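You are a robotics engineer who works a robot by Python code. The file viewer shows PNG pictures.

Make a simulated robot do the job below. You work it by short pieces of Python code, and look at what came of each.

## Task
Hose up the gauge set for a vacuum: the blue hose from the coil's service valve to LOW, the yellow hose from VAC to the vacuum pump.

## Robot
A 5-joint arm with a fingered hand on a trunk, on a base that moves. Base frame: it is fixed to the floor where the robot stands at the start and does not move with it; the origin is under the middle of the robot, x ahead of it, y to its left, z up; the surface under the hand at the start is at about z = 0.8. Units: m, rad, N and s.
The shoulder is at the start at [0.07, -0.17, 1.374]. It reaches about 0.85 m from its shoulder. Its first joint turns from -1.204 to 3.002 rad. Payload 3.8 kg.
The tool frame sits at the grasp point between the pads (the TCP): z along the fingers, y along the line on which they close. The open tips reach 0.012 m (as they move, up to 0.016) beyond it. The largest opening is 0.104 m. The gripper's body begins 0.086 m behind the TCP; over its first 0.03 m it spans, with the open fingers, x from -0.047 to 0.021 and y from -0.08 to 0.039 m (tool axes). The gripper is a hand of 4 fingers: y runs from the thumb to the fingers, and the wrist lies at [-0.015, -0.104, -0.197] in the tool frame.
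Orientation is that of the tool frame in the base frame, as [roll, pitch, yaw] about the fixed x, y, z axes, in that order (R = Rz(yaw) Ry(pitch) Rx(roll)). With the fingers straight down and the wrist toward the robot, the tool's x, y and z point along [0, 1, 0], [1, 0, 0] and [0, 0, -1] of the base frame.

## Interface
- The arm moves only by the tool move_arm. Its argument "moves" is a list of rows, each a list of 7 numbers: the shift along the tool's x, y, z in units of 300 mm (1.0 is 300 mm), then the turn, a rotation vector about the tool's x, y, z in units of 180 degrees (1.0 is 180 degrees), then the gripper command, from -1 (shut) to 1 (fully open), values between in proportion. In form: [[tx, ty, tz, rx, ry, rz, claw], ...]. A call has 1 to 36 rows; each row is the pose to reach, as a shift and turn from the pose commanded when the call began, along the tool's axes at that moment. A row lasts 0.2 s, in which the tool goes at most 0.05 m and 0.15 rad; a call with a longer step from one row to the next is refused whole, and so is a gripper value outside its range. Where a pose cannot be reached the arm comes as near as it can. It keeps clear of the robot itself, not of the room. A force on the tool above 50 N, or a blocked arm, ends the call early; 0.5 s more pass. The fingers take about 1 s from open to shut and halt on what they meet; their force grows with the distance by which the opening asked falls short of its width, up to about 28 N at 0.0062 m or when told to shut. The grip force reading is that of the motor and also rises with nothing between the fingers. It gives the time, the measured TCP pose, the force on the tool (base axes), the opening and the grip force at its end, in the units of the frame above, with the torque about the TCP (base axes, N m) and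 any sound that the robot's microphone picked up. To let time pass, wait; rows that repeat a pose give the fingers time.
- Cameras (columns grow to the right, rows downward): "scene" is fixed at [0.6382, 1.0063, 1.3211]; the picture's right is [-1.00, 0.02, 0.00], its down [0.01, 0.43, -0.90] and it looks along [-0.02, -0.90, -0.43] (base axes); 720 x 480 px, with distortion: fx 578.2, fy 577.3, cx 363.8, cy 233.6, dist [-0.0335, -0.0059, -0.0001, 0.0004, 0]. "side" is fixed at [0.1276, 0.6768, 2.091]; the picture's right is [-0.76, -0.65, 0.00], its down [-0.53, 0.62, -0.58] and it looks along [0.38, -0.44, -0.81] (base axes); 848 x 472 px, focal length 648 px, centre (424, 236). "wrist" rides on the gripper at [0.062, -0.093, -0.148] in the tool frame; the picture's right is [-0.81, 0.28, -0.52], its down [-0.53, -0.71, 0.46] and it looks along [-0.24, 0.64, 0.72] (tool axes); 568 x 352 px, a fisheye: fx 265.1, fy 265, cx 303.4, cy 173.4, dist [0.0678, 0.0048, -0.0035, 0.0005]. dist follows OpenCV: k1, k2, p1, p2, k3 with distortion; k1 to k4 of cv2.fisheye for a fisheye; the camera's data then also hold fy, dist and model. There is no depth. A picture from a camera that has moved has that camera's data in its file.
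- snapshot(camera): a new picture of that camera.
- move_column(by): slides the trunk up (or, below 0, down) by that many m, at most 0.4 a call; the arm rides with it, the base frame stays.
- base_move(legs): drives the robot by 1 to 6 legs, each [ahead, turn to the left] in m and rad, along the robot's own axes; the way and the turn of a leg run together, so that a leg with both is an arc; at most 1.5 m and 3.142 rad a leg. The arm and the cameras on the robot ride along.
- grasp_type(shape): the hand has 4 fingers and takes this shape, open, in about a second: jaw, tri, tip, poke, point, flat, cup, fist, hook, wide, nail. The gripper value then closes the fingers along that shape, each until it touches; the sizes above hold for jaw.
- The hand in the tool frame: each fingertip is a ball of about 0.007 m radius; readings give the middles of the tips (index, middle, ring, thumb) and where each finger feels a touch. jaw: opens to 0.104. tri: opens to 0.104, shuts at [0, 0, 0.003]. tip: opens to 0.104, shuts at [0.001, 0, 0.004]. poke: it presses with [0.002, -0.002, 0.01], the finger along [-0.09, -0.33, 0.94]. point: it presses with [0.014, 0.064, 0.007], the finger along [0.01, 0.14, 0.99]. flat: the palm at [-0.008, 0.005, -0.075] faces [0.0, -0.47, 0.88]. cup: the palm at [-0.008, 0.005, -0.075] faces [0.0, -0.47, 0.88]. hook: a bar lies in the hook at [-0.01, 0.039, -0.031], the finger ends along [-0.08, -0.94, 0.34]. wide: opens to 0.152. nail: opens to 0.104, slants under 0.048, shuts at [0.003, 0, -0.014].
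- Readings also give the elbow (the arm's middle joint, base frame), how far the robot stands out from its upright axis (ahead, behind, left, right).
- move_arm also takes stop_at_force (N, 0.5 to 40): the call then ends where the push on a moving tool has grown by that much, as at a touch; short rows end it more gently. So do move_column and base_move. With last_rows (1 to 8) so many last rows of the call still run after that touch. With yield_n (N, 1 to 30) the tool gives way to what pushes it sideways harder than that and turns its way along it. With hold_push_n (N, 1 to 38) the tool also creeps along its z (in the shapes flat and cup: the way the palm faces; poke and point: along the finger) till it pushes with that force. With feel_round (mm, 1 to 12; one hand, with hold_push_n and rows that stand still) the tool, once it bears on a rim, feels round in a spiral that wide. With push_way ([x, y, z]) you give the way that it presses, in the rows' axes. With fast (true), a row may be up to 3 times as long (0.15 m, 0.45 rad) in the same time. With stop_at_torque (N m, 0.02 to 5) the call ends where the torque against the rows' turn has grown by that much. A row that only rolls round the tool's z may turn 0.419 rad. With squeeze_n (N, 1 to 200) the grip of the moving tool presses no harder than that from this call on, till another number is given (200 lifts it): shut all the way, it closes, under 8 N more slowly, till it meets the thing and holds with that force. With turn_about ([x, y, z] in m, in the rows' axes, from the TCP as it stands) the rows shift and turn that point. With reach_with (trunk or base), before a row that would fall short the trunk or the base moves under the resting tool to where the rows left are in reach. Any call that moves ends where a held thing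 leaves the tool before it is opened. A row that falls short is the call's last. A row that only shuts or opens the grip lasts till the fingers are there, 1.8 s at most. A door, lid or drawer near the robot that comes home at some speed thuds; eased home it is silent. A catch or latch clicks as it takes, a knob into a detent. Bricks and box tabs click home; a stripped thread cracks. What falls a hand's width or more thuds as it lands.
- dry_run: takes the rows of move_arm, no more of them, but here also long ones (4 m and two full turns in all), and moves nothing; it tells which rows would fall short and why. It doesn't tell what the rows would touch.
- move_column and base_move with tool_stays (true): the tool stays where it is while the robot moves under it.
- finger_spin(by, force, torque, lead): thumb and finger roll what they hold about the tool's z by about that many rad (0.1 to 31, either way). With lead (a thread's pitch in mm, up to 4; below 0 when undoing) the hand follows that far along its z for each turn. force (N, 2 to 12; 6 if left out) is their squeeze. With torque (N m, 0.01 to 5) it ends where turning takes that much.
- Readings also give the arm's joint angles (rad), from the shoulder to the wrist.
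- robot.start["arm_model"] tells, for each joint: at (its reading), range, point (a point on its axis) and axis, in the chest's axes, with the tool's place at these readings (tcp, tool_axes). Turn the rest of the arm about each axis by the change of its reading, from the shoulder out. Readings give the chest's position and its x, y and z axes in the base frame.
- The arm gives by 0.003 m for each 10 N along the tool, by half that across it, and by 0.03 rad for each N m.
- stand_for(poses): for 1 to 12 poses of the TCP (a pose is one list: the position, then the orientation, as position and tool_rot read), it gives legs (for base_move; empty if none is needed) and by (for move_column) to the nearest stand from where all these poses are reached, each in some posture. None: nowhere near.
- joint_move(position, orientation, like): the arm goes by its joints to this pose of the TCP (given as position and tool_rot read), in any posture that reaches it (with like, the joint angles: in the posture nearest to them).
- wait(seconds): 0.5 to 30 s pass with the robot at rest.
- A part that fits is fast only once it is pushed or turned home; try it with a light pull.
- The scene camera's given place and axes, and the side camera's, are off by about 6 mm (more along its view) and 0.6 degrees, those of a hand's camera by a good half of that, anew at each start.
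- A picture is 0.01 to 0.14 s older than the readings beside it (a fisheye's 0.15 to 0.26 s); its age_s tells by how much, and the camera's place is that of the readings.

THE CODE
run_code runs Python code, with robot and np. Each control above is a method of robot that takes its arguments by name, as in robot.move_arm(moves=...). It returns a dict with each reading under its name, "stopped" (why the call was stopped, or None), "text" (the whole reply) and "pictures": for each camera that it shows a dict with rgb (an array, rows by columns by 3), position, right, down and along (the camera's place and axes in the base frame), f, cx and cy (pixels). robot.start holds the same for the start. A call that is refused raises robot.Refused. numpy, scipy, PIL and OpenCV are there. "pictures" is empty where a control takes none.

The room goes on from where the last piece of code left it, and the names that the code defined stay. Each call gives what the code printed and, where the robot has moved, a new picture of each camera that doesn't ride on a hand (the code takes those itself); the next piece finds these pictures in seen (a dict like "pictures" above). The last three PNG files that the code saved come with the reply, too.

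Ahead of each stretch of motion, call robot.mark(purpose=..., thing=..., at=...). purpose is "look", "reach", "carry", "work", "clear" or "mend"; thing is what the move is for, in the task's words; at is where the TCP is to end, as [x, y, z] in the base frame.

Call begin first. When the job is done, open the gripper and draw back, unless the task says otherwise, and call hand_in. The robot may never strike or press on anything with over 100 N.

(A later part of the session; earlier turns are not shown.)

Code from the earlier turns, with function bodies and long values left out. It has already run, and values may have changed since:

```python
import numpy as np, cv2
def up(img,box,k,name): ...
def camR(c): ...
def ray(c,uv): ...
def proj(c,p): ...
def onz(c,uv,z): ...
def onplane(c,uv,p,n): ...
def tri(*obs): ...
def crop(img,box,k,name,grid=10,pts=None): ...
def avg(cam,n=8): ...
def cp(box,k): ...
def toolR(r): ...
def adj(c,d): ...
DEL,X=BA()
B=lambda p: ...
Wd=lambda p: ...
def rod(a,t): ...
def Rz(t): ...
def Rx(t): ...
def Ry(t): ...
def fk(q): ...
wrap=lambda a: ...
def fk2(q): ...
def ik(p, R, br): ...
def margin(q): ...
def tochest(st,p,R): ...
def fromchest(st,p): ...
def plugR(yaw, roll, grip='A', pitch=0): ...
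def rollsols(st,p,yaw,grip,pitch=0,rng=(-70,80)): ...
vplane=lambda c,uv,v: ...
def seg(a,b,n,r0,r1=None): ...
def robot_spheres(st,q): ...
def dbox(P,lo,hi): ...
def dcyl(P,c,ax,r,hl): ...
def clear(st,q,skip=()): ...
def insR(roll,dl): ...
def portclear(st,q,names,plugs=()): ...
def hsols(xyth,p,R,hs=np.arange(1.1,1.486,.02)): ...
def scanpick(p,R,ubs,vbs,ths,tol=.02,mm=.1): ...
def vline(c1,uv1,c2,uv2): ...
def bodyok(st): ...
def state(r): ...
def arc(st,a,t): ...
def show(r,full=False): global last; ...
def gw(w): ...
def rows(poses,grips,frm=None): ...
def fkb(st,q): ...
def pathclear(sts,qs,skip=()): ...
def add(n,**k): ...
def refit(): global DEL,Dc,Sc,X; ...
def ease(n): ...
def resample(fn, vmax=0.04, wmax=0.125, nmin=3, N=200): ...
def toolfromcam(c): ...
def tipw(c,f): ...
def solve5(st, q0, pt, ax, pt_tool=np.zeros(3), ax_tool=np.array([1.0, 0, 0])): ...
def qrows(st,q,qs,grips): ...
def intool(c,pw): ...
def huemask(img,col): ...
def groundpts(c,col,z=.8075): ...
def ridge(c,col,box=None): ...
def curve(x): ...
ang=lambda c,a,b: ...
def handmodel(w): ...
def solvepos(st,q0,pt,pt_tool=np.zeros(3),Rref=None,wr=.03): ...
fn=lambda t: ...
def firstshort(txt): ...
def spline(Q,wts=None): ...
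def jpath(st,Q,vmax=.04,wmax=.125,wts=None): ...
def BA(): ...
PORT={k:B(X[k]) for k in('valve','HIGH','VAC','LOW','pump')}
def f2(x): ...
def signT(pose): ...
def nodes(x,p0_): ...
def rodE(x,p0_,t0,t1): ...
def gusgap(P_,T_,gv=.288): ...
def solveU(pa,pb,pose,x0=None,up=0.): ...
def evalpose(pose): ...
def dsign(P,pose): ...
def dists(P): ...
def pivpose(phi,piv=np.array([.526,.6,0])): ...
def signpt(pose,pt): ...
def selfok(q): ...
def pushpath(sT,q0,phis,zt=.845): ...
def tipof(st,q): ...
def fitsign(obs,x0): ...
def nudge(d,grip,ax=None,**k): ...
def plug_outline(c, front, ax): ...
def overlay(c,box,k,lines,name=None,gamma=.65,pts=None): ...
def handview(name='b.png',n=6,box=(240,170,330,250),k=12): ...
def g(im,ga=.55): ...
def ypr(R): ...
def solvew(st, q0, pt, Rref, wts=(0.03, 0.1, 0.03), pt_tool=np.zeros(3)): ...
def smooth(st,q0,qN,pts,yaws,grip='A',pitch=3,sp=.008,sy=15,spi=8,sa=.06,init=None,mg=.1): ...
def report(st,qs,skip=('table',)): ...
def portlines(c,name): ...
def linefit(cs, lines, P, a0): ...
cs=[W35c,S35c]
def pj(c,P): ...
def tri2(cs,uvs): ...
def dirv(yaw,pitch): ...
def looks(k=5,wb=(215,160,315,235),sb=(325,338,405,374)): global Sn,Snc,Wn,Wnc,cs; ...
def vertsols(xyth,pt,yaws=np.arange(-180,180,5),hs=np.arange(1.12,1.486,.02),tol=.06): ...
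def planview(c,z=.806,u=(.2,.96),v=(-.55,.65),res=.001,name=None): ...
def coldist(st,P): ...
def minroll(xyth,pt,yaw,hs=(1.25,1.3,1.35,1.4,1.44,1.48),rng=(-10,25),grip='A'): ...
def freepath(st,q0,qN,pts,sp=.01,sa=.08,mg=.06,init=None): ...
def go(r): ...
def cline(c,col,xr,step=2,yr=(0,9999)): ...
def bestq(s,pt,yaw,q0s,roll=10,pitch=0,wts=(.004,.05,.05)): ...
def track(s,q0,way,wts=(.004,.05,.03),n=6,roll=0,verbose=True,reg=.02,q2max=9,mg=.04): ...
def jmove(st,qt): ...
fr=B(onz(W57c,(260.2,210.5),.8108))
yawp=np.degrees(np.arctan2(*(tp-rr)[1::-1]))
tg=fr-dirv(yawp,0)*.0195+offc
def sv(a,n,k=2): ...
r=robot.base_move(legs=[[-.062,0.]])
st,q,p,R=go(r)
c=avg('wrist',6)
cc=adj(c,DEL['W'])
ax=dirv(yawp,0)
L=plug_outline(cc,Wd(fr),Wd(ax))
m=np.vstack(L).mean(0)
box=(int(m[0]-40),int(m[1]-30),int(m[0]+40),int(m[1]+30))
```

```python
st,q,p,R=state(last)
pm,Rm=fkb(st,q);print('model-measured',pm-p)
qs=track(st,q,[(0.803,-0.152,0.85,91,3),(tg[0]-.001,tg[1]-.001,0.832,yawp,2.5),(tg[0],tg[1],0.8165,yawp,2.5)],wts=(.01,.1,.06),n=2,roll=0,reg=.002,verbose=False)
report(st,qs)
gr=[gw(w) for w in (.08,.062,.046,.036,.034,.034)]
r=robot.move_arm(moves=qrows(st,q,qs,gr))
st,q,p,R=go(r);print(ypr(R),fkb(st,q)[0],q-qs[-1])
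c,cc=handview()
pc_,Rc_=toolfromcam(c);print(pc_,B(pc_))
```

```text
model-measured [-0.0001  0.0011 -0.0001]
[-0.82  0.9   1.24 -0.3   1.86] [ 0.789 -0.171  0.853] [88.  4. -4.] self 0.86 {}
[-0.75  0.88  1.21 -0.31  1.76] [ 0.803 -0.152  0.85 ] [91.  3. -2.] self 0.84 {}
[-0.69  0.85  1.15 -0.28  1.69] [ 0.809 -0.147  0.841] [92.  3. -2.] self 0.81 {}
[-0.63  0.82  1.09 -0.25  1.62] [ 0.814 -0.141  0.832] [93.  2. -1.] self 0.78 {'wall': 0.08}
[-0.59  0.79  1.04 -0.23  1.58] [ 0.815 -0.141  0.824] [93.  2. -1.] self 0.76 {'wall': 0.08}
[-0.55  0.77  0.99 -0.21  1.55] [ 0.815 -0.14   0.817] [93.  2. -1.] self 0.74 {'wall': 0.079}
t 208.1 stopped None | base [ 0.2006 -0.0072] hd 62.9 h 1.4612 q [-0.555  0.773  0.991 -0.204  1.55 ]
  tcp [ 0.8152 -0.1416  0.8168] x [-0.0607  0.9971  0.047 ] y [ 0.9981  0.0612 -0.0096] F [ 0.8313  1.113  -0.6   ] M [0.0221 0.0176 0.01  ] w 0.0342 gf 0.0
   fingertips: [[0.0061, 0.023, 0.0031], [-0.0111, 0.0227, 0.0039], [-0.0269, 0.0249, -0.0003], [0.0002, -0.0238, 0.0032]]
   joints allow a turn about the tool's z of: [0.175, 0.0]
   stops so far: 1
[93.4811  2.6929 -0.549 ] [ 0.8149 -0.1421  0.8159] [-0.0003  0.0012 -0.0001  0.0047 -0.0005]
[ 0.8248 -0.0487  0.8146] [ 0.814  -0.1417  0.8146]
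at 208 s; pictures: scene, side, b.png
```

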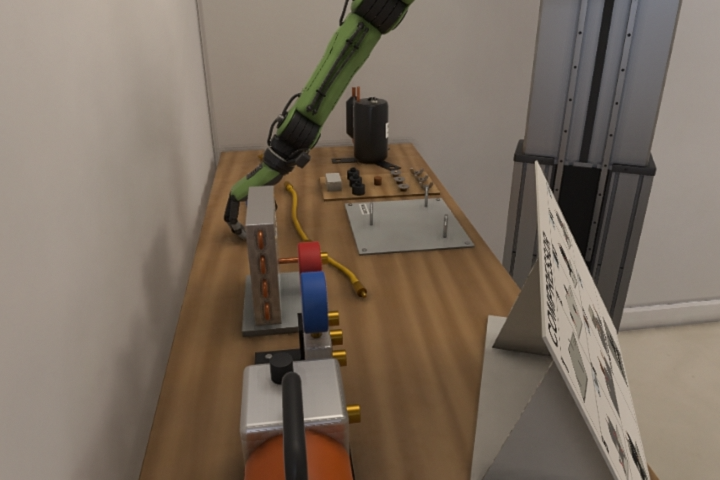

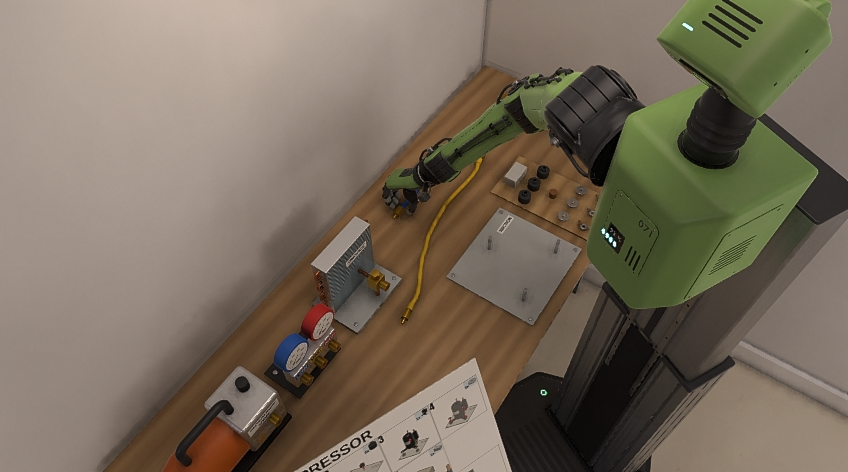

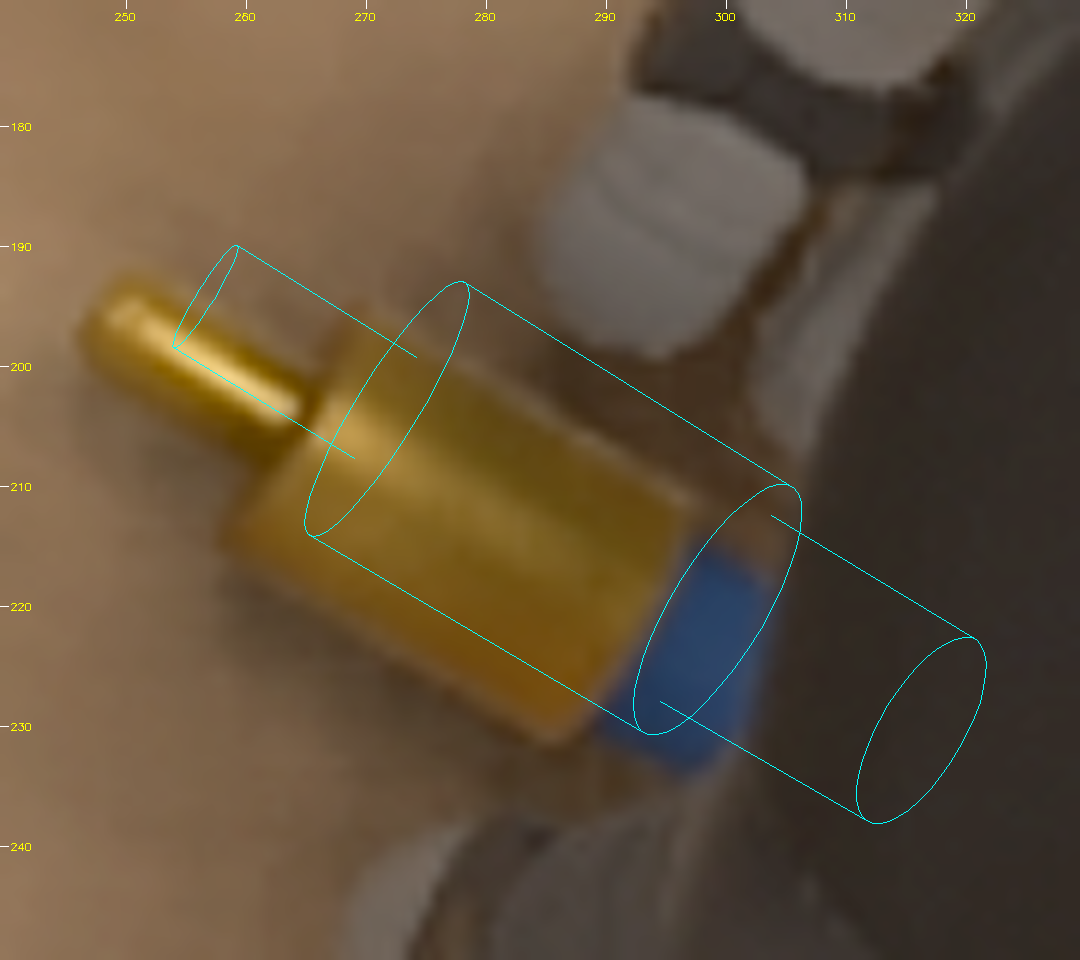

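```python
Pf=onz(cc,(264.0,205.3),.8108);Pr=onz(cc,(291.5,222.3),.8108)
print(B(Pf),B(Pr),np.linalg.norm(Pf-Pr),Rc_.T@(Pf-pc_),Rc_.T@(Pr-pc_))
overlay(cc,(240,170,330,250),12,plug_outline(cc,Pf,Pf-Pr),'b.png');
```

```text
[ 0.8117 -0.1189  0.8108] [ 0.8122 -0.1424  0.8108] 0.023500989026878836 [ 0.0228 -0.0008  0.0049] [-0.0007 -0.0018  0.0038]
at 208 s; pictures: b.png
```

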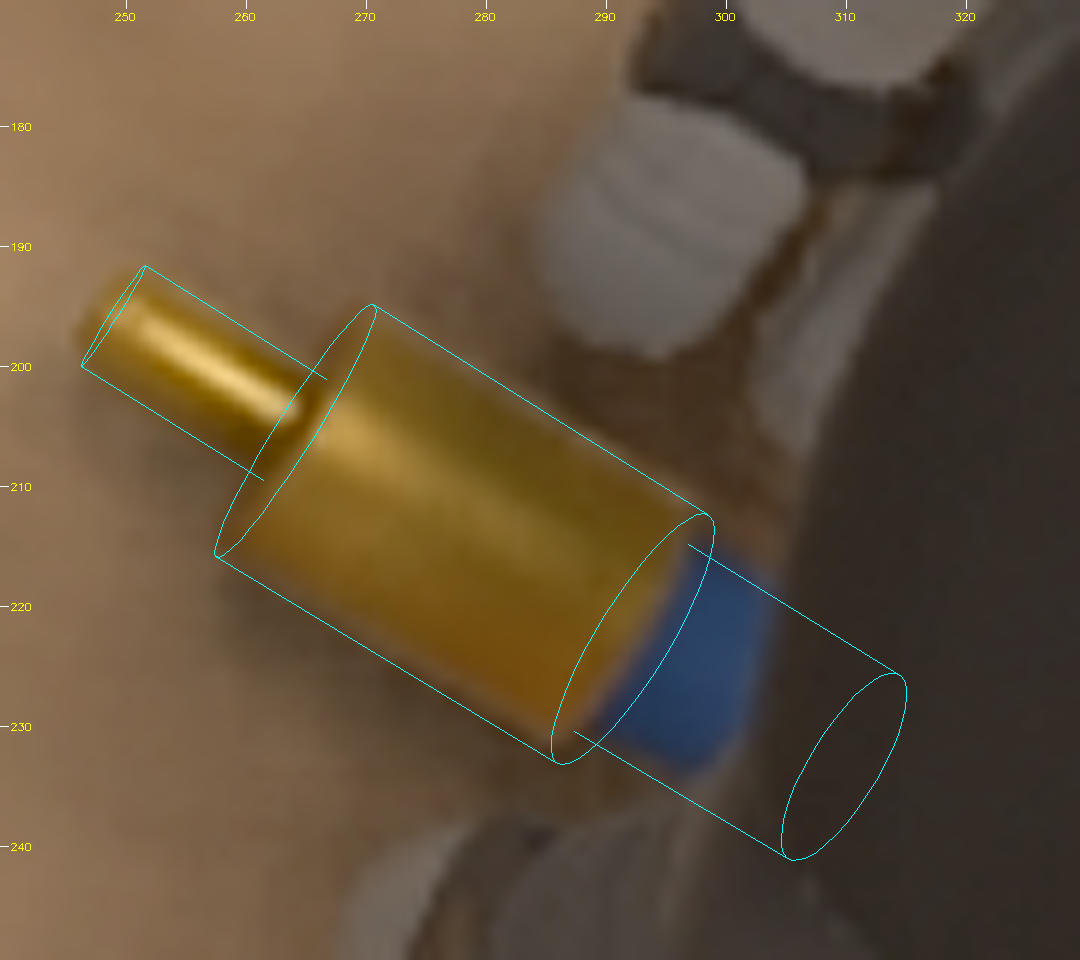

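```python
st,q,p,R=state(last);pm,Rm=fkb(st,q)
d=Rm@np.array([.0042,-.002,0]);d[2]=0
Rr=plugR(np.radians(92.5),0,'A',np.radians(2.5))
qs=[];qq=q
for dd in [d+[0,0,-.0015],d+[0,0,-.0035],d+[0,0,-.0055]]:
    qq=solvew(st,qq,pm+dd,Rr,wts=(.01,.1,.06));qs.append(qq)
report(st,qs)
r=robot.move_arm(moves=qrows(st,q,qs,[gw(.030)]*3),stop_at_force=2.5)
st,q,p,R=show(r);print(ypr(R))
c,cc=handview();pc_,Rc_=toolfromcam(c)
```

```text
[-0.55  0.77  1.01 -0.24  1.56] [ 0.813 -0.138  0.814] [93.  2. -1.] self 0.73 {}
[-0.54  0.76  0.99 -0.23  1.55] [ 0.813 -0.138  0.812] [93.  2. -1.] self 0.73 {}
[-0.53  0.76  0.98 -0.22  1.54] [ 0.813 -0.138  0.81 ] [93.  3. -1.] self 0.72 {}
t 209.5 stopped stopped in row 3: the force on the tool changed by as much as was asked; the commanded pose now lies on the row's line, as far along as the tool got | base [ 0.2001 -0.0073] hd 62.9 h 1.4612 q [-0.536  0.759  0.986 -0.225  1.545]
  tcp [ 0.8128 -0.1371  0.8135] x [-0.0417  0.9981  0.045 ] y [ 0.9991  0.0421 -0.0076] F [0.122  0.1874 1.7   ] M [-0.0255 -0.0474 -0.04  ] w 0.0313 gf 0.1
   fingertips: [[0.0061, 0.022, 0.0045], [-0.0108, 0.0218, 0.0044], [-0.0272, 0.0231, -0.0002], [0.0003, -0.0228, 0.004]]
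   touch: [-, [-0.015, 0.0191, 0.0111], -, -]
   joints allow a turn about the tool's z of: [0.175, 0.0]
   stops so far: 1
   stopped in row 3: the force on the tool changed by as much as was asked; the commanded pose now lies on the row's line, as far along as the tool got
[92.3925  2.5783 -0.4346]
at 209 s; pictures: scene, side, b.png
```

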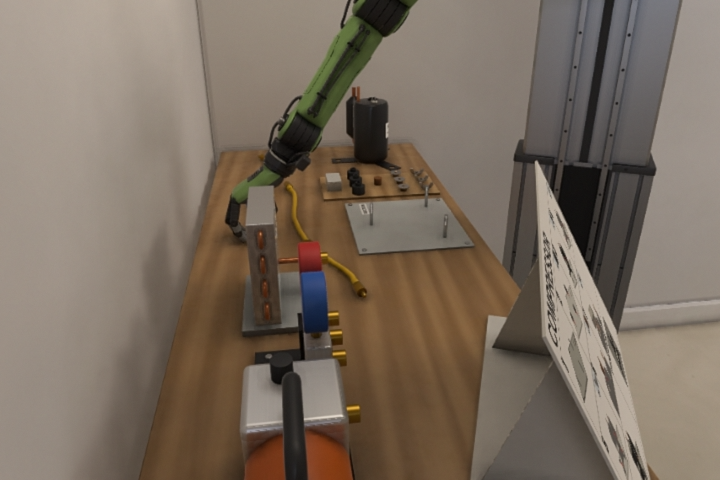

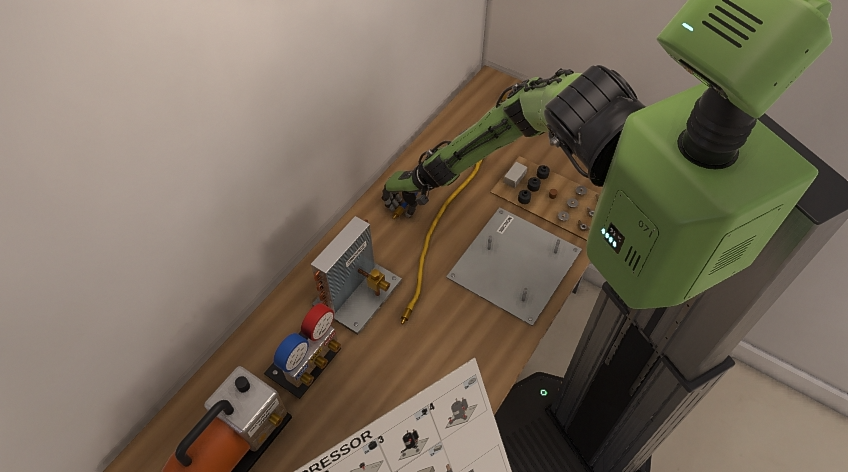

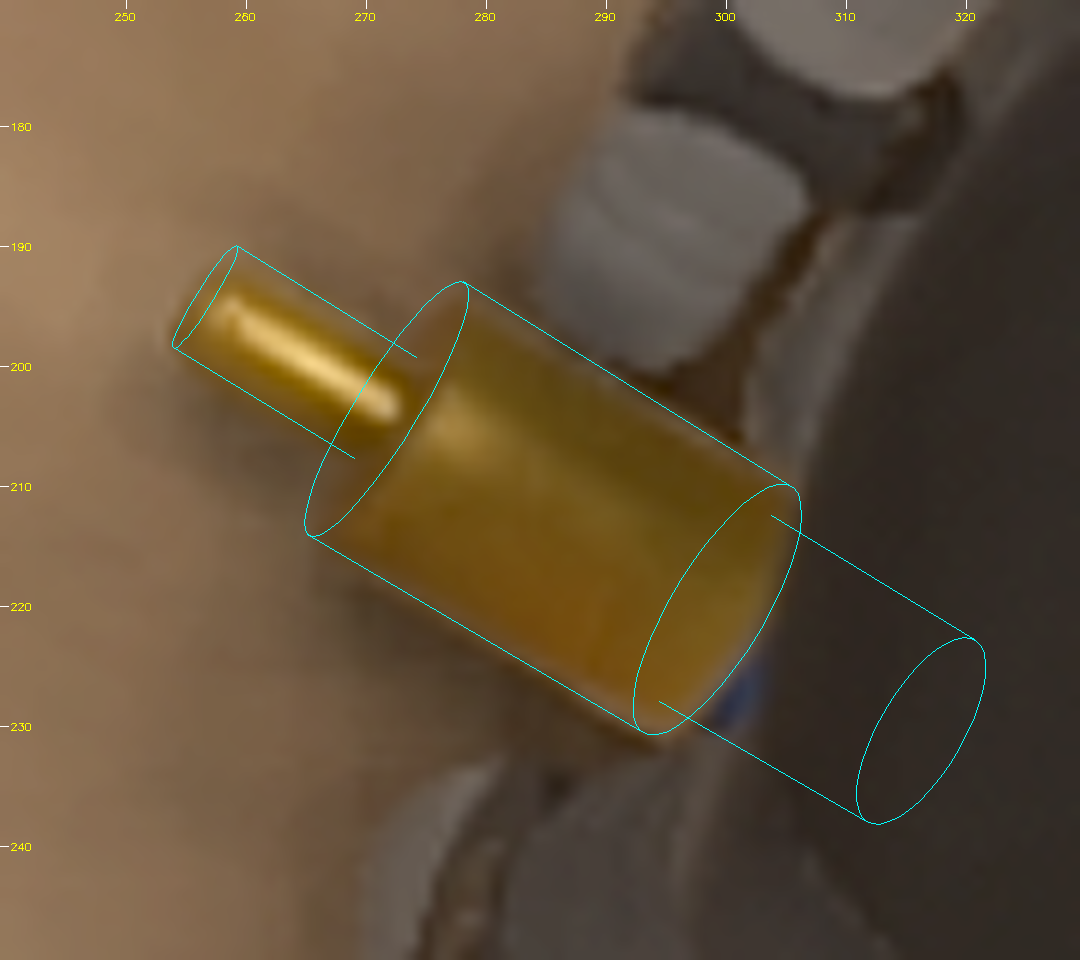

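```python
st,q,p,R=state(last);pm,Rm=fkb(st,q)
dz=Rm.T@np.array([0,0,-.0018])/.3
rw=[[float(dz[0]),float(dz[1]),float(dz[2]),0,0,0,g_] for g_ in (gw(.024),-1,-1)]
r=robot.move_arm(moves=rw,squeeze_n=24)
st,q,p,R=go(r);print(ypr(R))
c,cc=handview();pc_,Rc_=toolfromcam(c)
```

```text
t 210.8 stopped None | base [ 0.1999 -0.0076] hd 62.9 h 1.4617 q [-0.532  0.757  0.981 -0.222  1.543]
  tcp [ 0.8143 -0.1377  0.8114] x [-0.0457  0.9979  0.047 ] y [ 0.9989  0.0461 -0.0076] F [-0.0541  0.4087  4.4   ] M [ 0.0176 -0.0221 -0.03  ] w 0.0168 gf 23.8
   mean force: [0.77, 0.02, 3.5]
   fingertips: [[0.0062, 0.0167, 0.0033], [-0.0126, 0.0151, 0.0034], [-0.0271, 0.0127, -0.0001], [0.001, -0.0096, 0.0008]]
   touch: [[0.006, 0.0122, 0.0045], [-0.0112, 0.0112, 0.004], [-0.0231, 0.0088, 0.0011], [0.001, -0.005, 0.0013]]
   joints allow a turn about the tool's z of: [0.175, 0.0]
   stops so far: 1
[92.6217  2.6929 -0.4345]
at 211 s; pictures: scene, side, b.png
```

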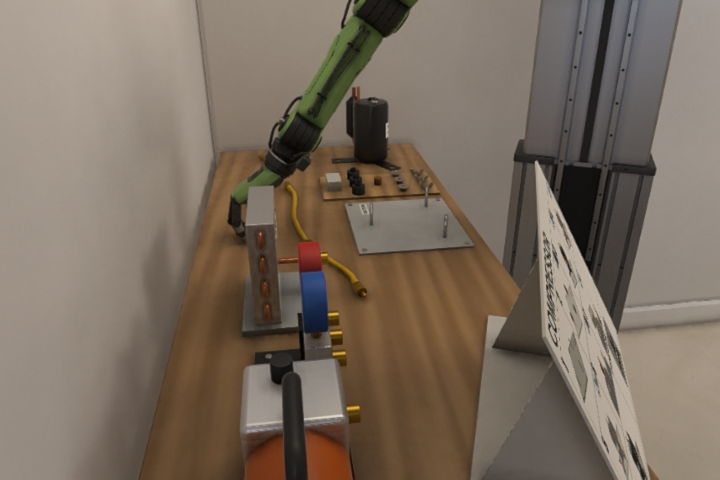

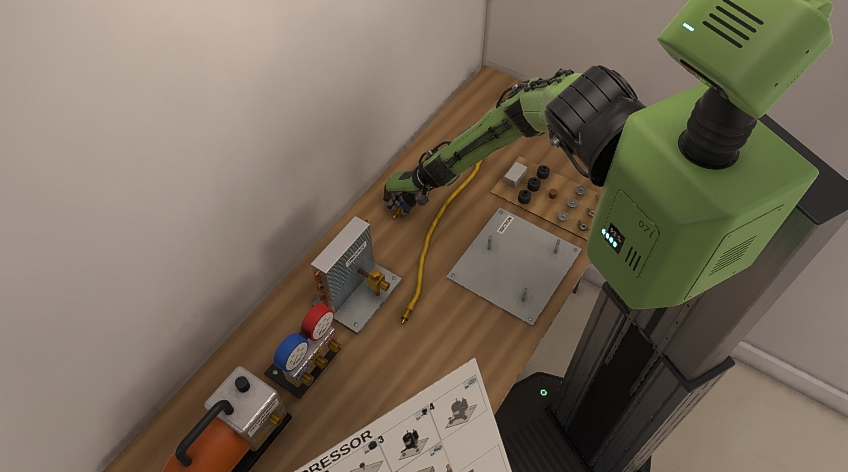

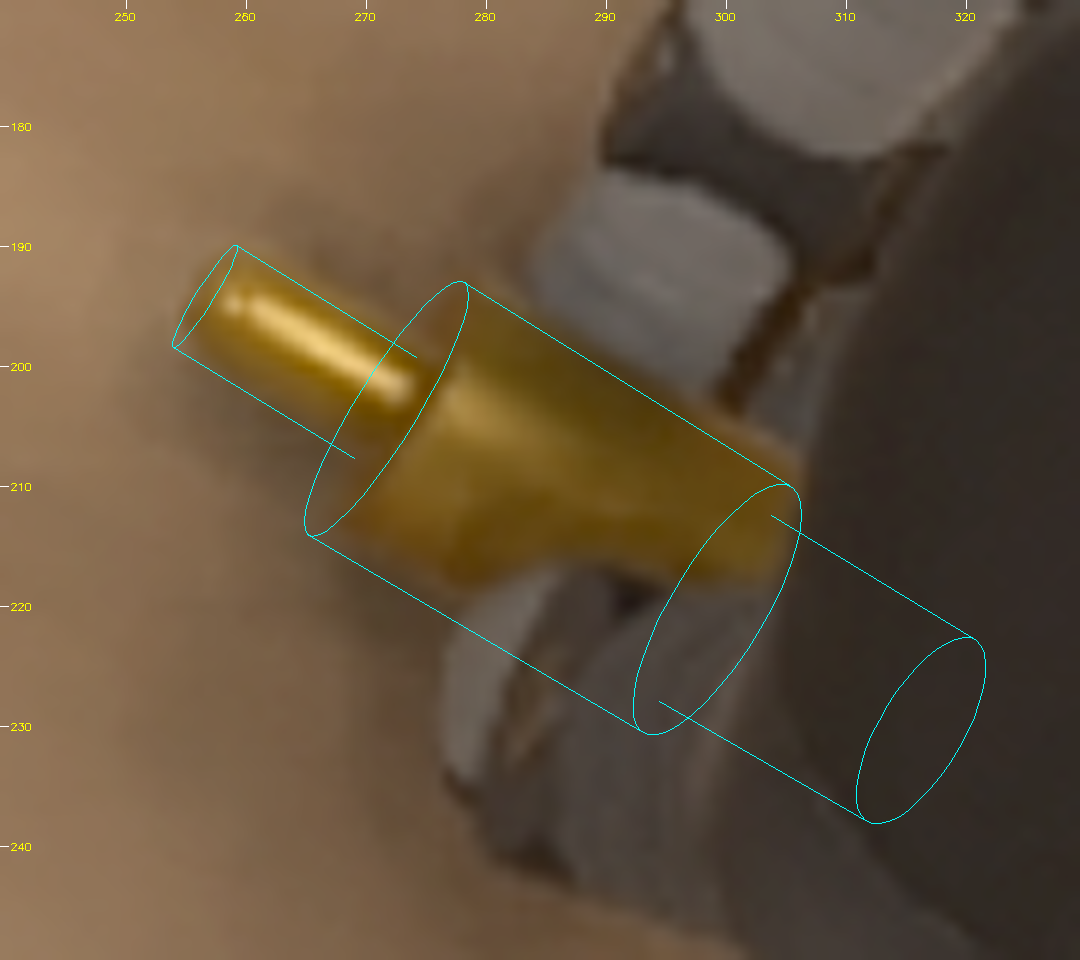

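```python
st,q,p,R=state(last)
qN=solve5(st,np.array([.4,.1,1.,-1.55,2.63]),np.array([.640,.3525,.870]),dirv(-2,-1))
pts=np.array([(.81,-.13,.845),(.79,-.11,.882),(.725,-.068,.892),(.665,-.005,.897),(.634,.075,.897),(.626,.16,.894),(.624,.24,.89),(.625,.305,.884),(.629,.338,.878),(.634,.349,.873)])
yaws=[92,92,97,98,94,88,77,57,35,15]
Q=smooth(st,q,qN,pts,yaws,pitch=2,sp=.005,sy=8,spi=6,sa=.08)
report(st,Q)
print([round(portclear(st,x,['valve','HIGH','VAC','LOW','pump']),3) for x in Q])
```

```text
[-0.53  0.76  0.98 -0.22  1.54] [ 0.813 -0.138  0.811] [92.  3. -1.] self 0.72 {}
[-0.66  0.85  1.24 -0.45  1.63] [ 0.81  -0.13   0.847] [93. -2. -1.] self 0.81 {}
[-0.77  0.93  1.5  -0.68  1.66] [ 0.79  -0.109  0.879] [95. -6. -1.] self 0.89 {}
[-0.8   0.88  1.74 -0.88  1.61] [ 0.725 -0.067  0.89 ] [97. -6. -4.] self 0.84 {'coil': 0.058}
[-0.72  0.72  1.91 -1.05  1.51] [ 0.665 -0.004  0.896] [96. -2. -7.] self 0.68 {'coil': 0.052}
[-0.53  0.53  1.94 -1.2   1.41] [0.635 0.075 0.897] [ 91.   3. -10.] self 0.49 {'coil': 0.025}
[-0.29  0.36  1.84 -1.32  1.39] [0.626 0.159 0.894] [ 83.   7. -15.] self 0.46 {'gauge': 0.077, 'coil': 0.037}
[-0.06  0.24  1.65 -1.42  1.48] [0.624 0.24  0.889] [ 71.   8. -22.] self 0.38 {'gauge': 0.025}
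[ 0.14  0.16  1.43 -1.47  1.69] [0.624 0.304 0.885] [ 56.   7. -28.] self 0.30 {'gauge': 0.023}
[ 0.28  0.12  1.23 -1.5   1.98] [0.629 0.337 0.879] [ 38.   3. -31.] self 0.26 {'gauge': 0.025}
[ 0.38  0.1   1.06 -1.54  2.31] [0.634 0.349 0.873] [ 18.  -0. -30.] self 0.24 {'gauge': 0.033, 'pump': 0.075}
[ 0.47  0.08  0.91 -1.57  2.66] [0.64  0.352 0.87 ] [ -2.  -1. -26.] self 0.22 {'gauge': 0.042, 'pump': 0.065}
[0.172, 0.174, 0.173, 0.136, 0.069, 0.026, 0.046, 0.034, 0.021, 0.019, 0.021, 0.029]
at 211 s; pictures: none, as the robot has not moved
```

```python
robot.mark(purpose='carry',thing='blue hose to LOW',at=[float(x) for x in Wd(PORT['LOW']-[.017,0,0])])
qs=jpath(st,Q,vmax=.03,wmax=.10);print(len(qs))
P=np.array([fkb(st,x)[0] for x in qs]);print(P.round(3).tolist())
k=int(np.argmax(P[:,1]>.15))+1
r=robot.move_arm(moves=qrows(st,q,qs[:k],-1))
st,q,p,R=go(r);print(ypr(R),q-qs[k-1])
c,cc=handview(n=3)
```

```text
32
[[0.813, -0.136, 0.822], [0.81, -0.13, 0.847], [0.801, -0.118, 0.872], [0.78, -0.102, 0.883], [0.755, -0.087, 0.887], [0.73, -0.07, 0.889], [0.707, -0.052, 0.891], [0.687, -0.032, 0.894], [0.668, -0.009, 0.895], [0.654, 0.017, 0.897], [0.643, 0.044, 0.897], [0.635, 0.072, 0.897], [0.63, 0.101, 0.896], [0.628, 0.13, 0.895], [0.626, 0.16, 0.894], [0.625, 0.189, 0.892], [0.624, 0.218, 0.891], [0.624, 0.247, 0.889], [0.624, 0.273, 0.888], [0.624, 0.294, 0.886], [0.625, 0.31, 0.884], [0.626, 0.322, 0.883], [0.627, 0.331, 0.881], [0.629, 0.338, 0.879], [0.63, 0.343, 0.877], [0.632, 0.346, 0.875], [0.634, 0.348, 0.873], [0.635, 0.35, 0.872], [0.637, 0.351, 0.871], [0.638, 0.352, 0.87], [0.64, 0.352, 0.87], [0.64, 0.352, 0.87]]
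t 214.4 stopped None | base [ 0.1996 -0.0076] hd 62.9 h 1.4611 q [-0.293  0.356  1.833 -1.33   1.384]
  tcp [0.6253 0.158  0.8933] x [0.1231 0.9857 0.1147] y [ 0.9592 -0.0885 -0.2684] F [ 0.2214  0.1761 -1.1   ] M [-0.0122 -0.0187  0.02  ] w 0.0131 gf 24.6
   fingertips: [[0.0057, 0.0149, 0.004], [-0.0118, 0.0125, 0.0037], [-0.0271, 0.0107, -0.0007], [0.003, -0.0108, 0.0022]]
   touch: [[0.0065, 0.0121, 0.0049], [-0.0078, 0.0091, 0.0031], -, [0.0018, -0.0066, 0.0019]]
   joints allow a turn about the tool's z of: [0.0, 0.0]
   stops so far: 1
[ 82.8814   6.589  -15.5695] [ 0.0007 -0.0023 -0.0033 -0.0056 -0.0018]
at 215 s; pictures: scene, side, b.png
```

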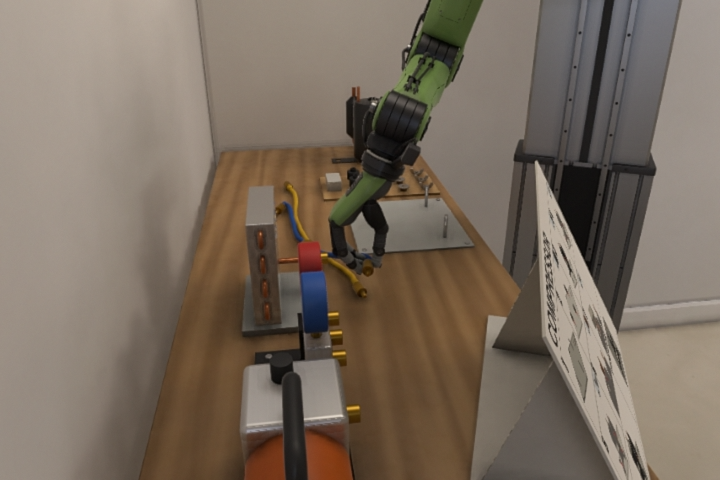

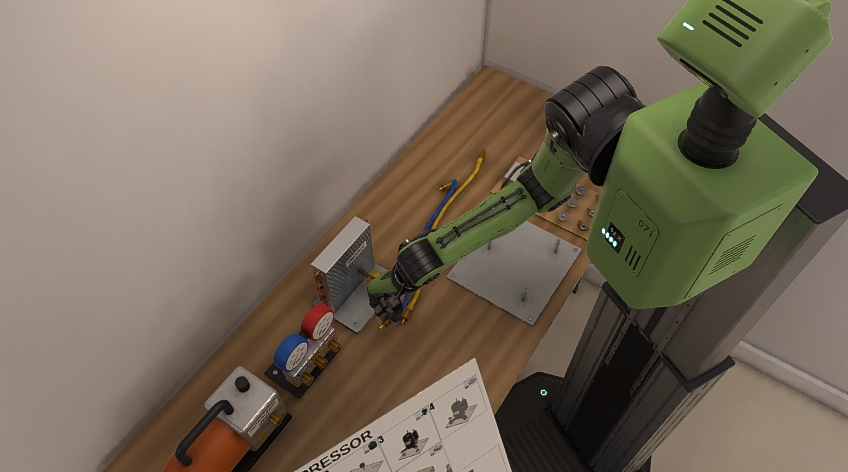

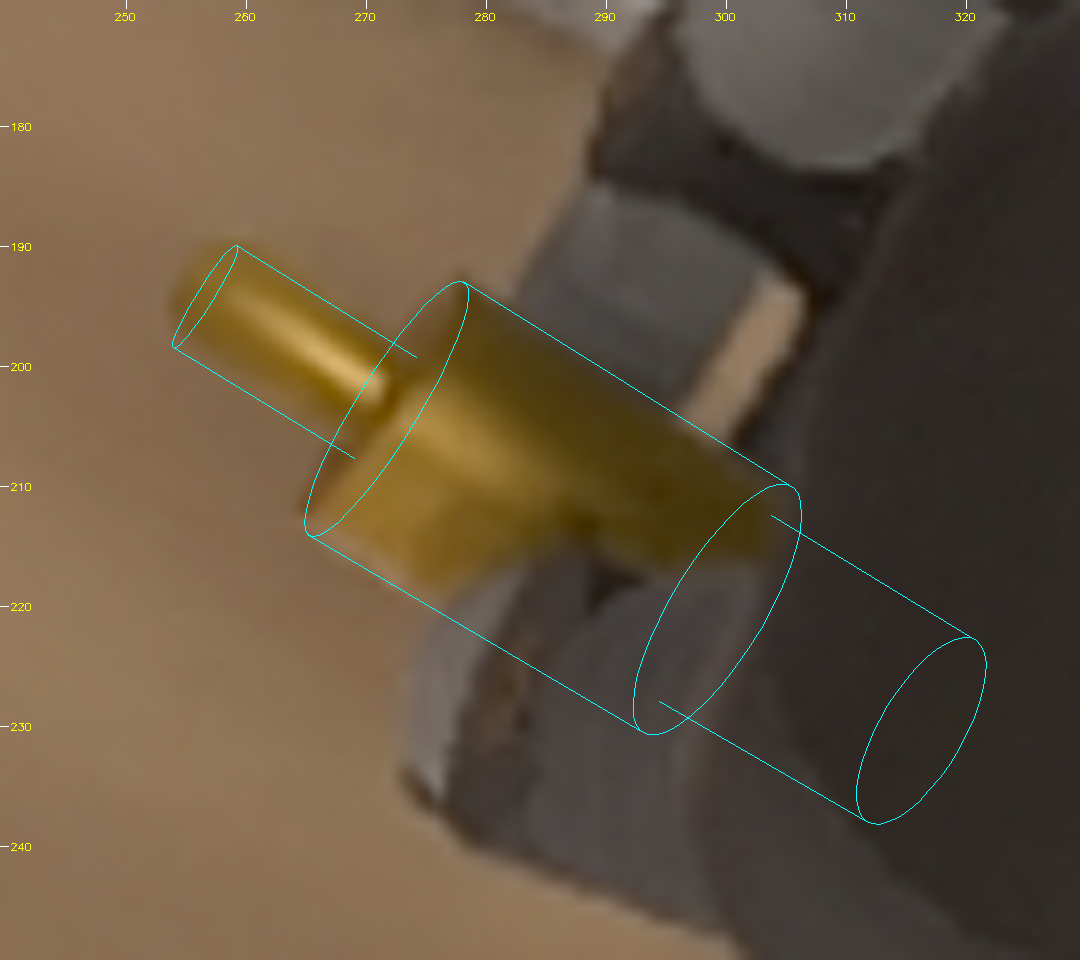

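```python
st,q,p,R=state(last)
r=robot.move_arm(moves=qrows(st,qs[k-1],qs[k:],-1))
st,q,p,R=show(r);print(ypr(R),q-qs[-1])
looks(k=3)
```

```text
t 218.3 stopped None | base [ 0.1985 -0.0078] hd 62.9 h 1.4610 q [ 0.475  0.084  0.901 -1.559  2.656]
  tcp [0.641 0.351 0.868] x [ 0.9992 -0.0364 -0.017 ] y [-0.0402 -0.8989 -0.4363] F [-0.7722  0.2893 -0.8   ] M [-0.0201 -0.0883  0.14  ] w 0.0109 gf 23.7
   fingertips: [[0.0054, 0.0141, 0.0036], [-0.0101, 0.0116, 0.0039], [-0.0271, 0.0121, 0.0012], [0.0007, -0.0127, 0.0014]]
   touch: [[0.0059, 0.0099, 0.0036], [-0.0101, 0.0073, 0.0045], -, [0.001, -0.0071, 0.0033]]
   joints allow a turn about the tool's z of: [0.0, 0.0]
   stops so far: 1
[ -2.0882  -0.974  -25.8703] [ 0.0004 -0.0004 -0.0081  0.0066 -0.0003]
at 219 s; pictures: scene, side, a.png, b.png
```

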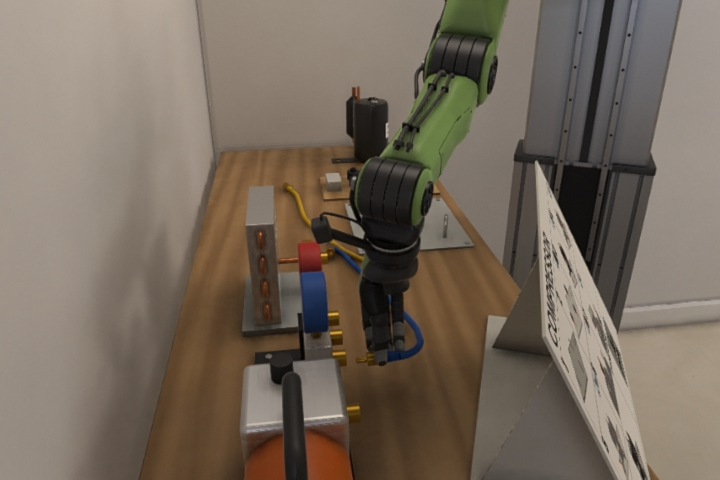

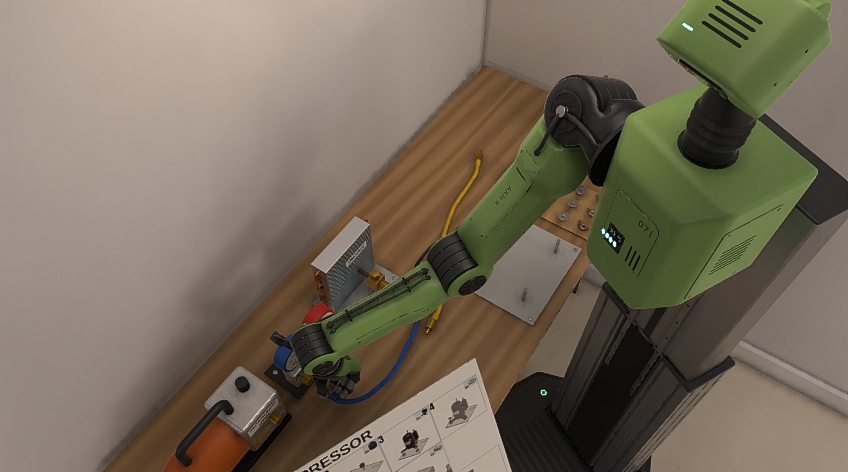

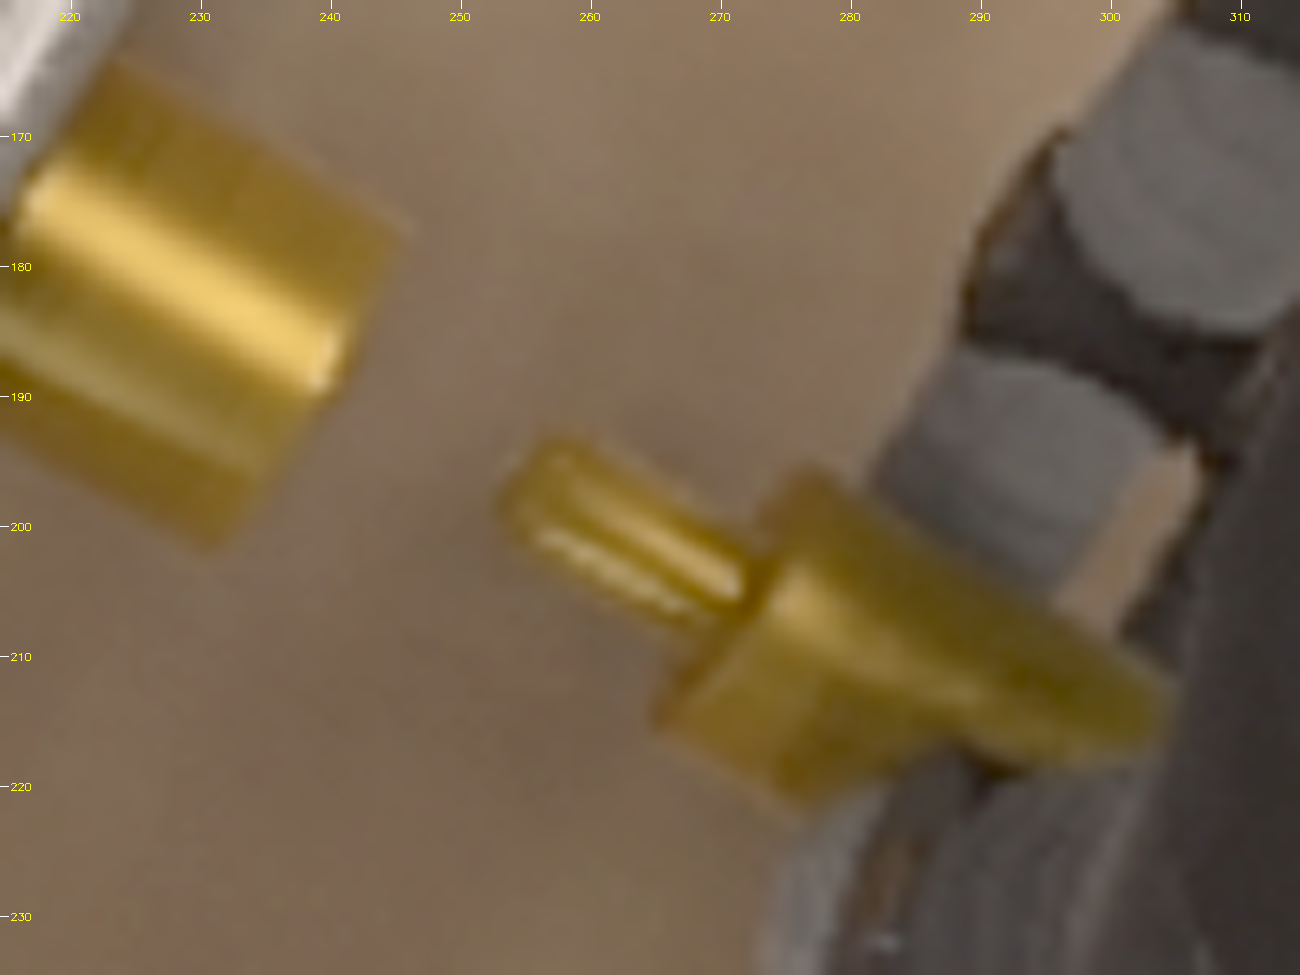

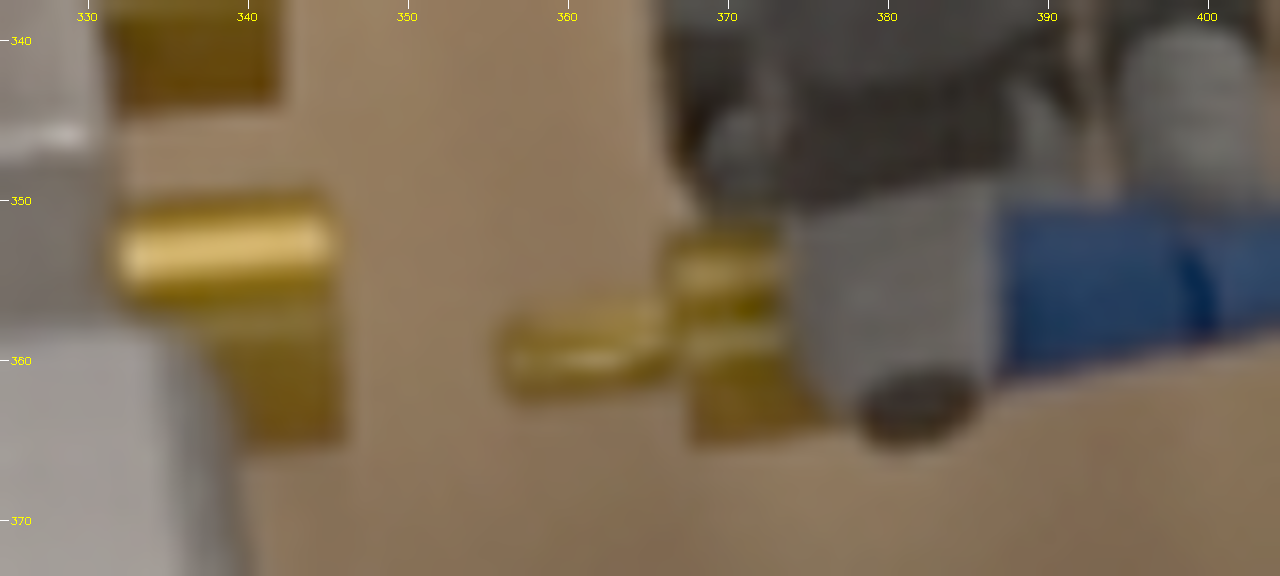

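```python
port=tri2(cs,[(238.6,189.8),(345.8,357.3)]);tip=tri2(cs,[(254.6,196.2),(355.6,360.2)]);frn=tri2(cs,[(270.3,205.1),(367.0,358.7)])
print(port,tip,frn)
```

```text
(array([0.6861, 0.3529, 0.87  ]), array([ 0.15,  0.09, -0.32,  0.05])) (array([0.6734, 0.3504, 0.8622]), array([ 0.06,  0.03, -0.11,  0.02])) (array([0.6602, 0.3504, 0.8626]), array([ 0.52,  0.25, -0.96,  0.3 ]))
at 219 s; pictures: none, as the robot has not moved
```

```python
def both(frn,ax,port=None,wb=(215,160,315,235),sb=(325,338,405,374)):
    for c,box,nm in((Wnc,wb,'a.png'),(Snc,sb,'b.png')):
        L=plug_outline(c,Wd(frn),Wd(ax))
        if port is not None:
            a=Wd(np.array([1.,0,0]));P0=Wd(port);vw=P0-np.array(c['position']);n=np.cross(a,vw);n/=np.linalg.norm(n);m=np.cross(n,a);t=np.linspace(0,2*np.pi,40)[:,None]
            L+=[proj(c,P0+.00975*(np.cos(t)*n+np.sin(t)*m))]+[proj(c,np.array([P0+sg*n*.00975+a*s_ for s_ in(0,.018)])) for sg in(1,-1)]
        overlay(c,box,int(1300/(box[2]-box[0])),L,nm,gamma=.58)
print(linefit(cs,[.64,-.125],frn[0],[0,0]),linefit(cs,[.575,-.07],port[0],[0,0]))
both(frn[0],dirv(-2,-4),port[0])
```

```text
[-3.6042 -5.0013] [0.3625 1.9491]
at 219 s; pictures: a.png, b.png
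```

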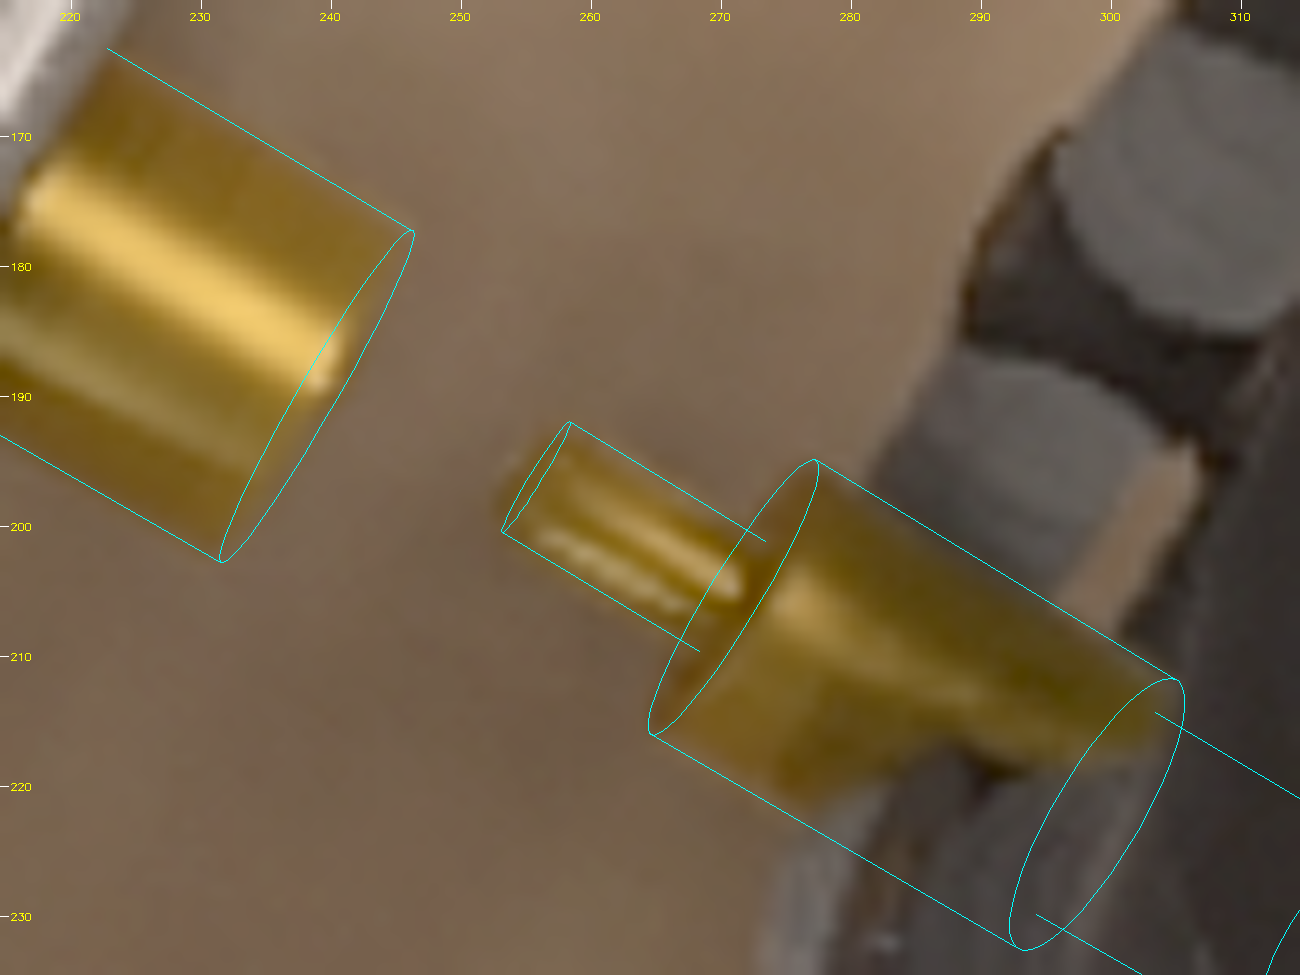

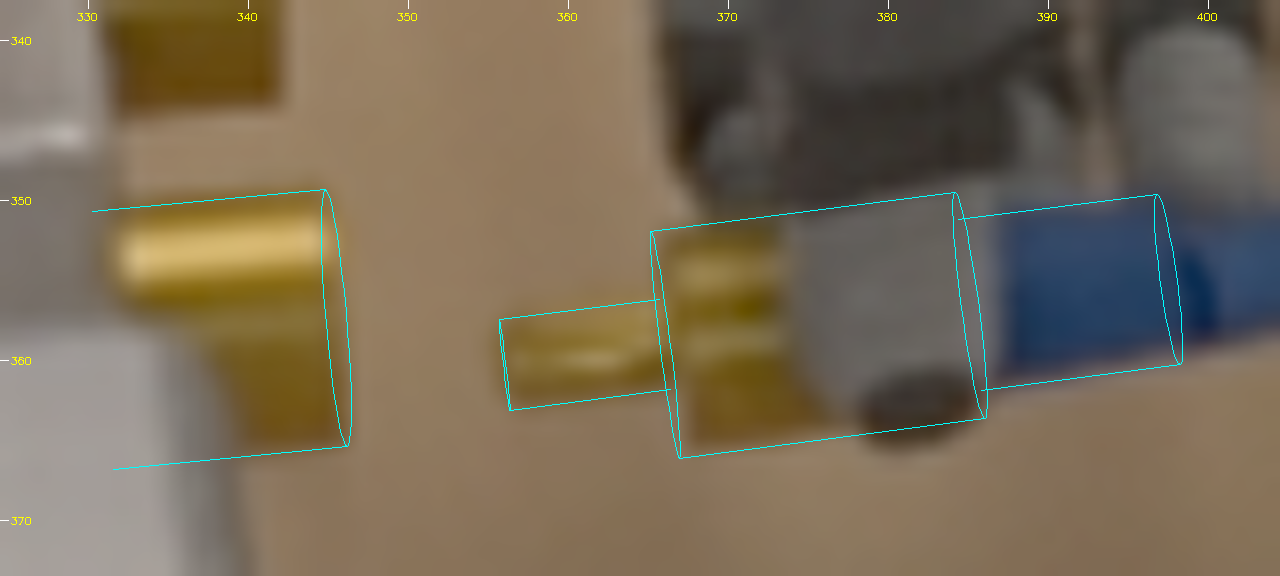

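```python
st,q,p,R=state(last);pm,Rm=fkb(st,q)
tipT=Rm.T@(tip[0]-pm);axT=Rm.T@dirv(-2.3,-3.8);print(tipT,axT)
tgt=port[0]-[.003,0,0]
qa=solve5(st,q,tgt,np.array([1.,0,0]),tipT,axT)
qs=[q+(qa-q)*t for t in(.35,.75,1,1)]
report(st,qs[-1:]);print(portclear(st,qa,['VAC','HIGH','pump']))
r=robot.move_arm(moves=qrows(st,q,qs,-1))
st,q,p,R=go(r);print(ypr(R),q-qa)
looks(k=4,wb=(225,165,305,225),sb=(325,340,395,372))
```

```text
[0.0355 0.0019 0.0039] [0.9988 0.026  0.0407]
[ 0.39  0.1   1.06 -1.51  2.63] [0.647 0.352 0.873] [  0.   3. -31.] self 0.24 {'gauge': 0.038, 'pump': 0.06}
0.020755881191174108
t 220.3 stopped None | base [ 0.1984 -0.008 ] hd 62.9 h 1.4610 q [ 0.396  0.098  1.04  -1.508  2.634]
  tcp [0.6492 0.3537 0.8715] x [ 0.999  -0.0044  0.045 ] y [ 0.0193 -0.8575 -0.5141] F [0.8288 0.2075 0.3   ] M [-0.0389 -0.0761  0.14  ] w 0.0109 gf 24.2
   fingertips: [[0.0054, 0.0141, 0.0036], [-0.0101, 0.0116, 0.0039], [-0.0271, 0.0121, 0.0012], [0.0007, -0.0127, 0.0014]]
   touch: [[0.006, 0.0103, 0.0049], [-0.0095, 0.0078, 0.0036], -, [0.0014, -0.0065, 0.0037]]
   joints allow a turn about the tool's z of: [0.0, 0.0]
   stops so far: 1
[ -0.2548   2.5783 -30.9389] [ 0.0093 -0.0005 -0.0159 -0.0004  0.0042]
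at 220 s; pictures: scene, side, a.png, b.png
```

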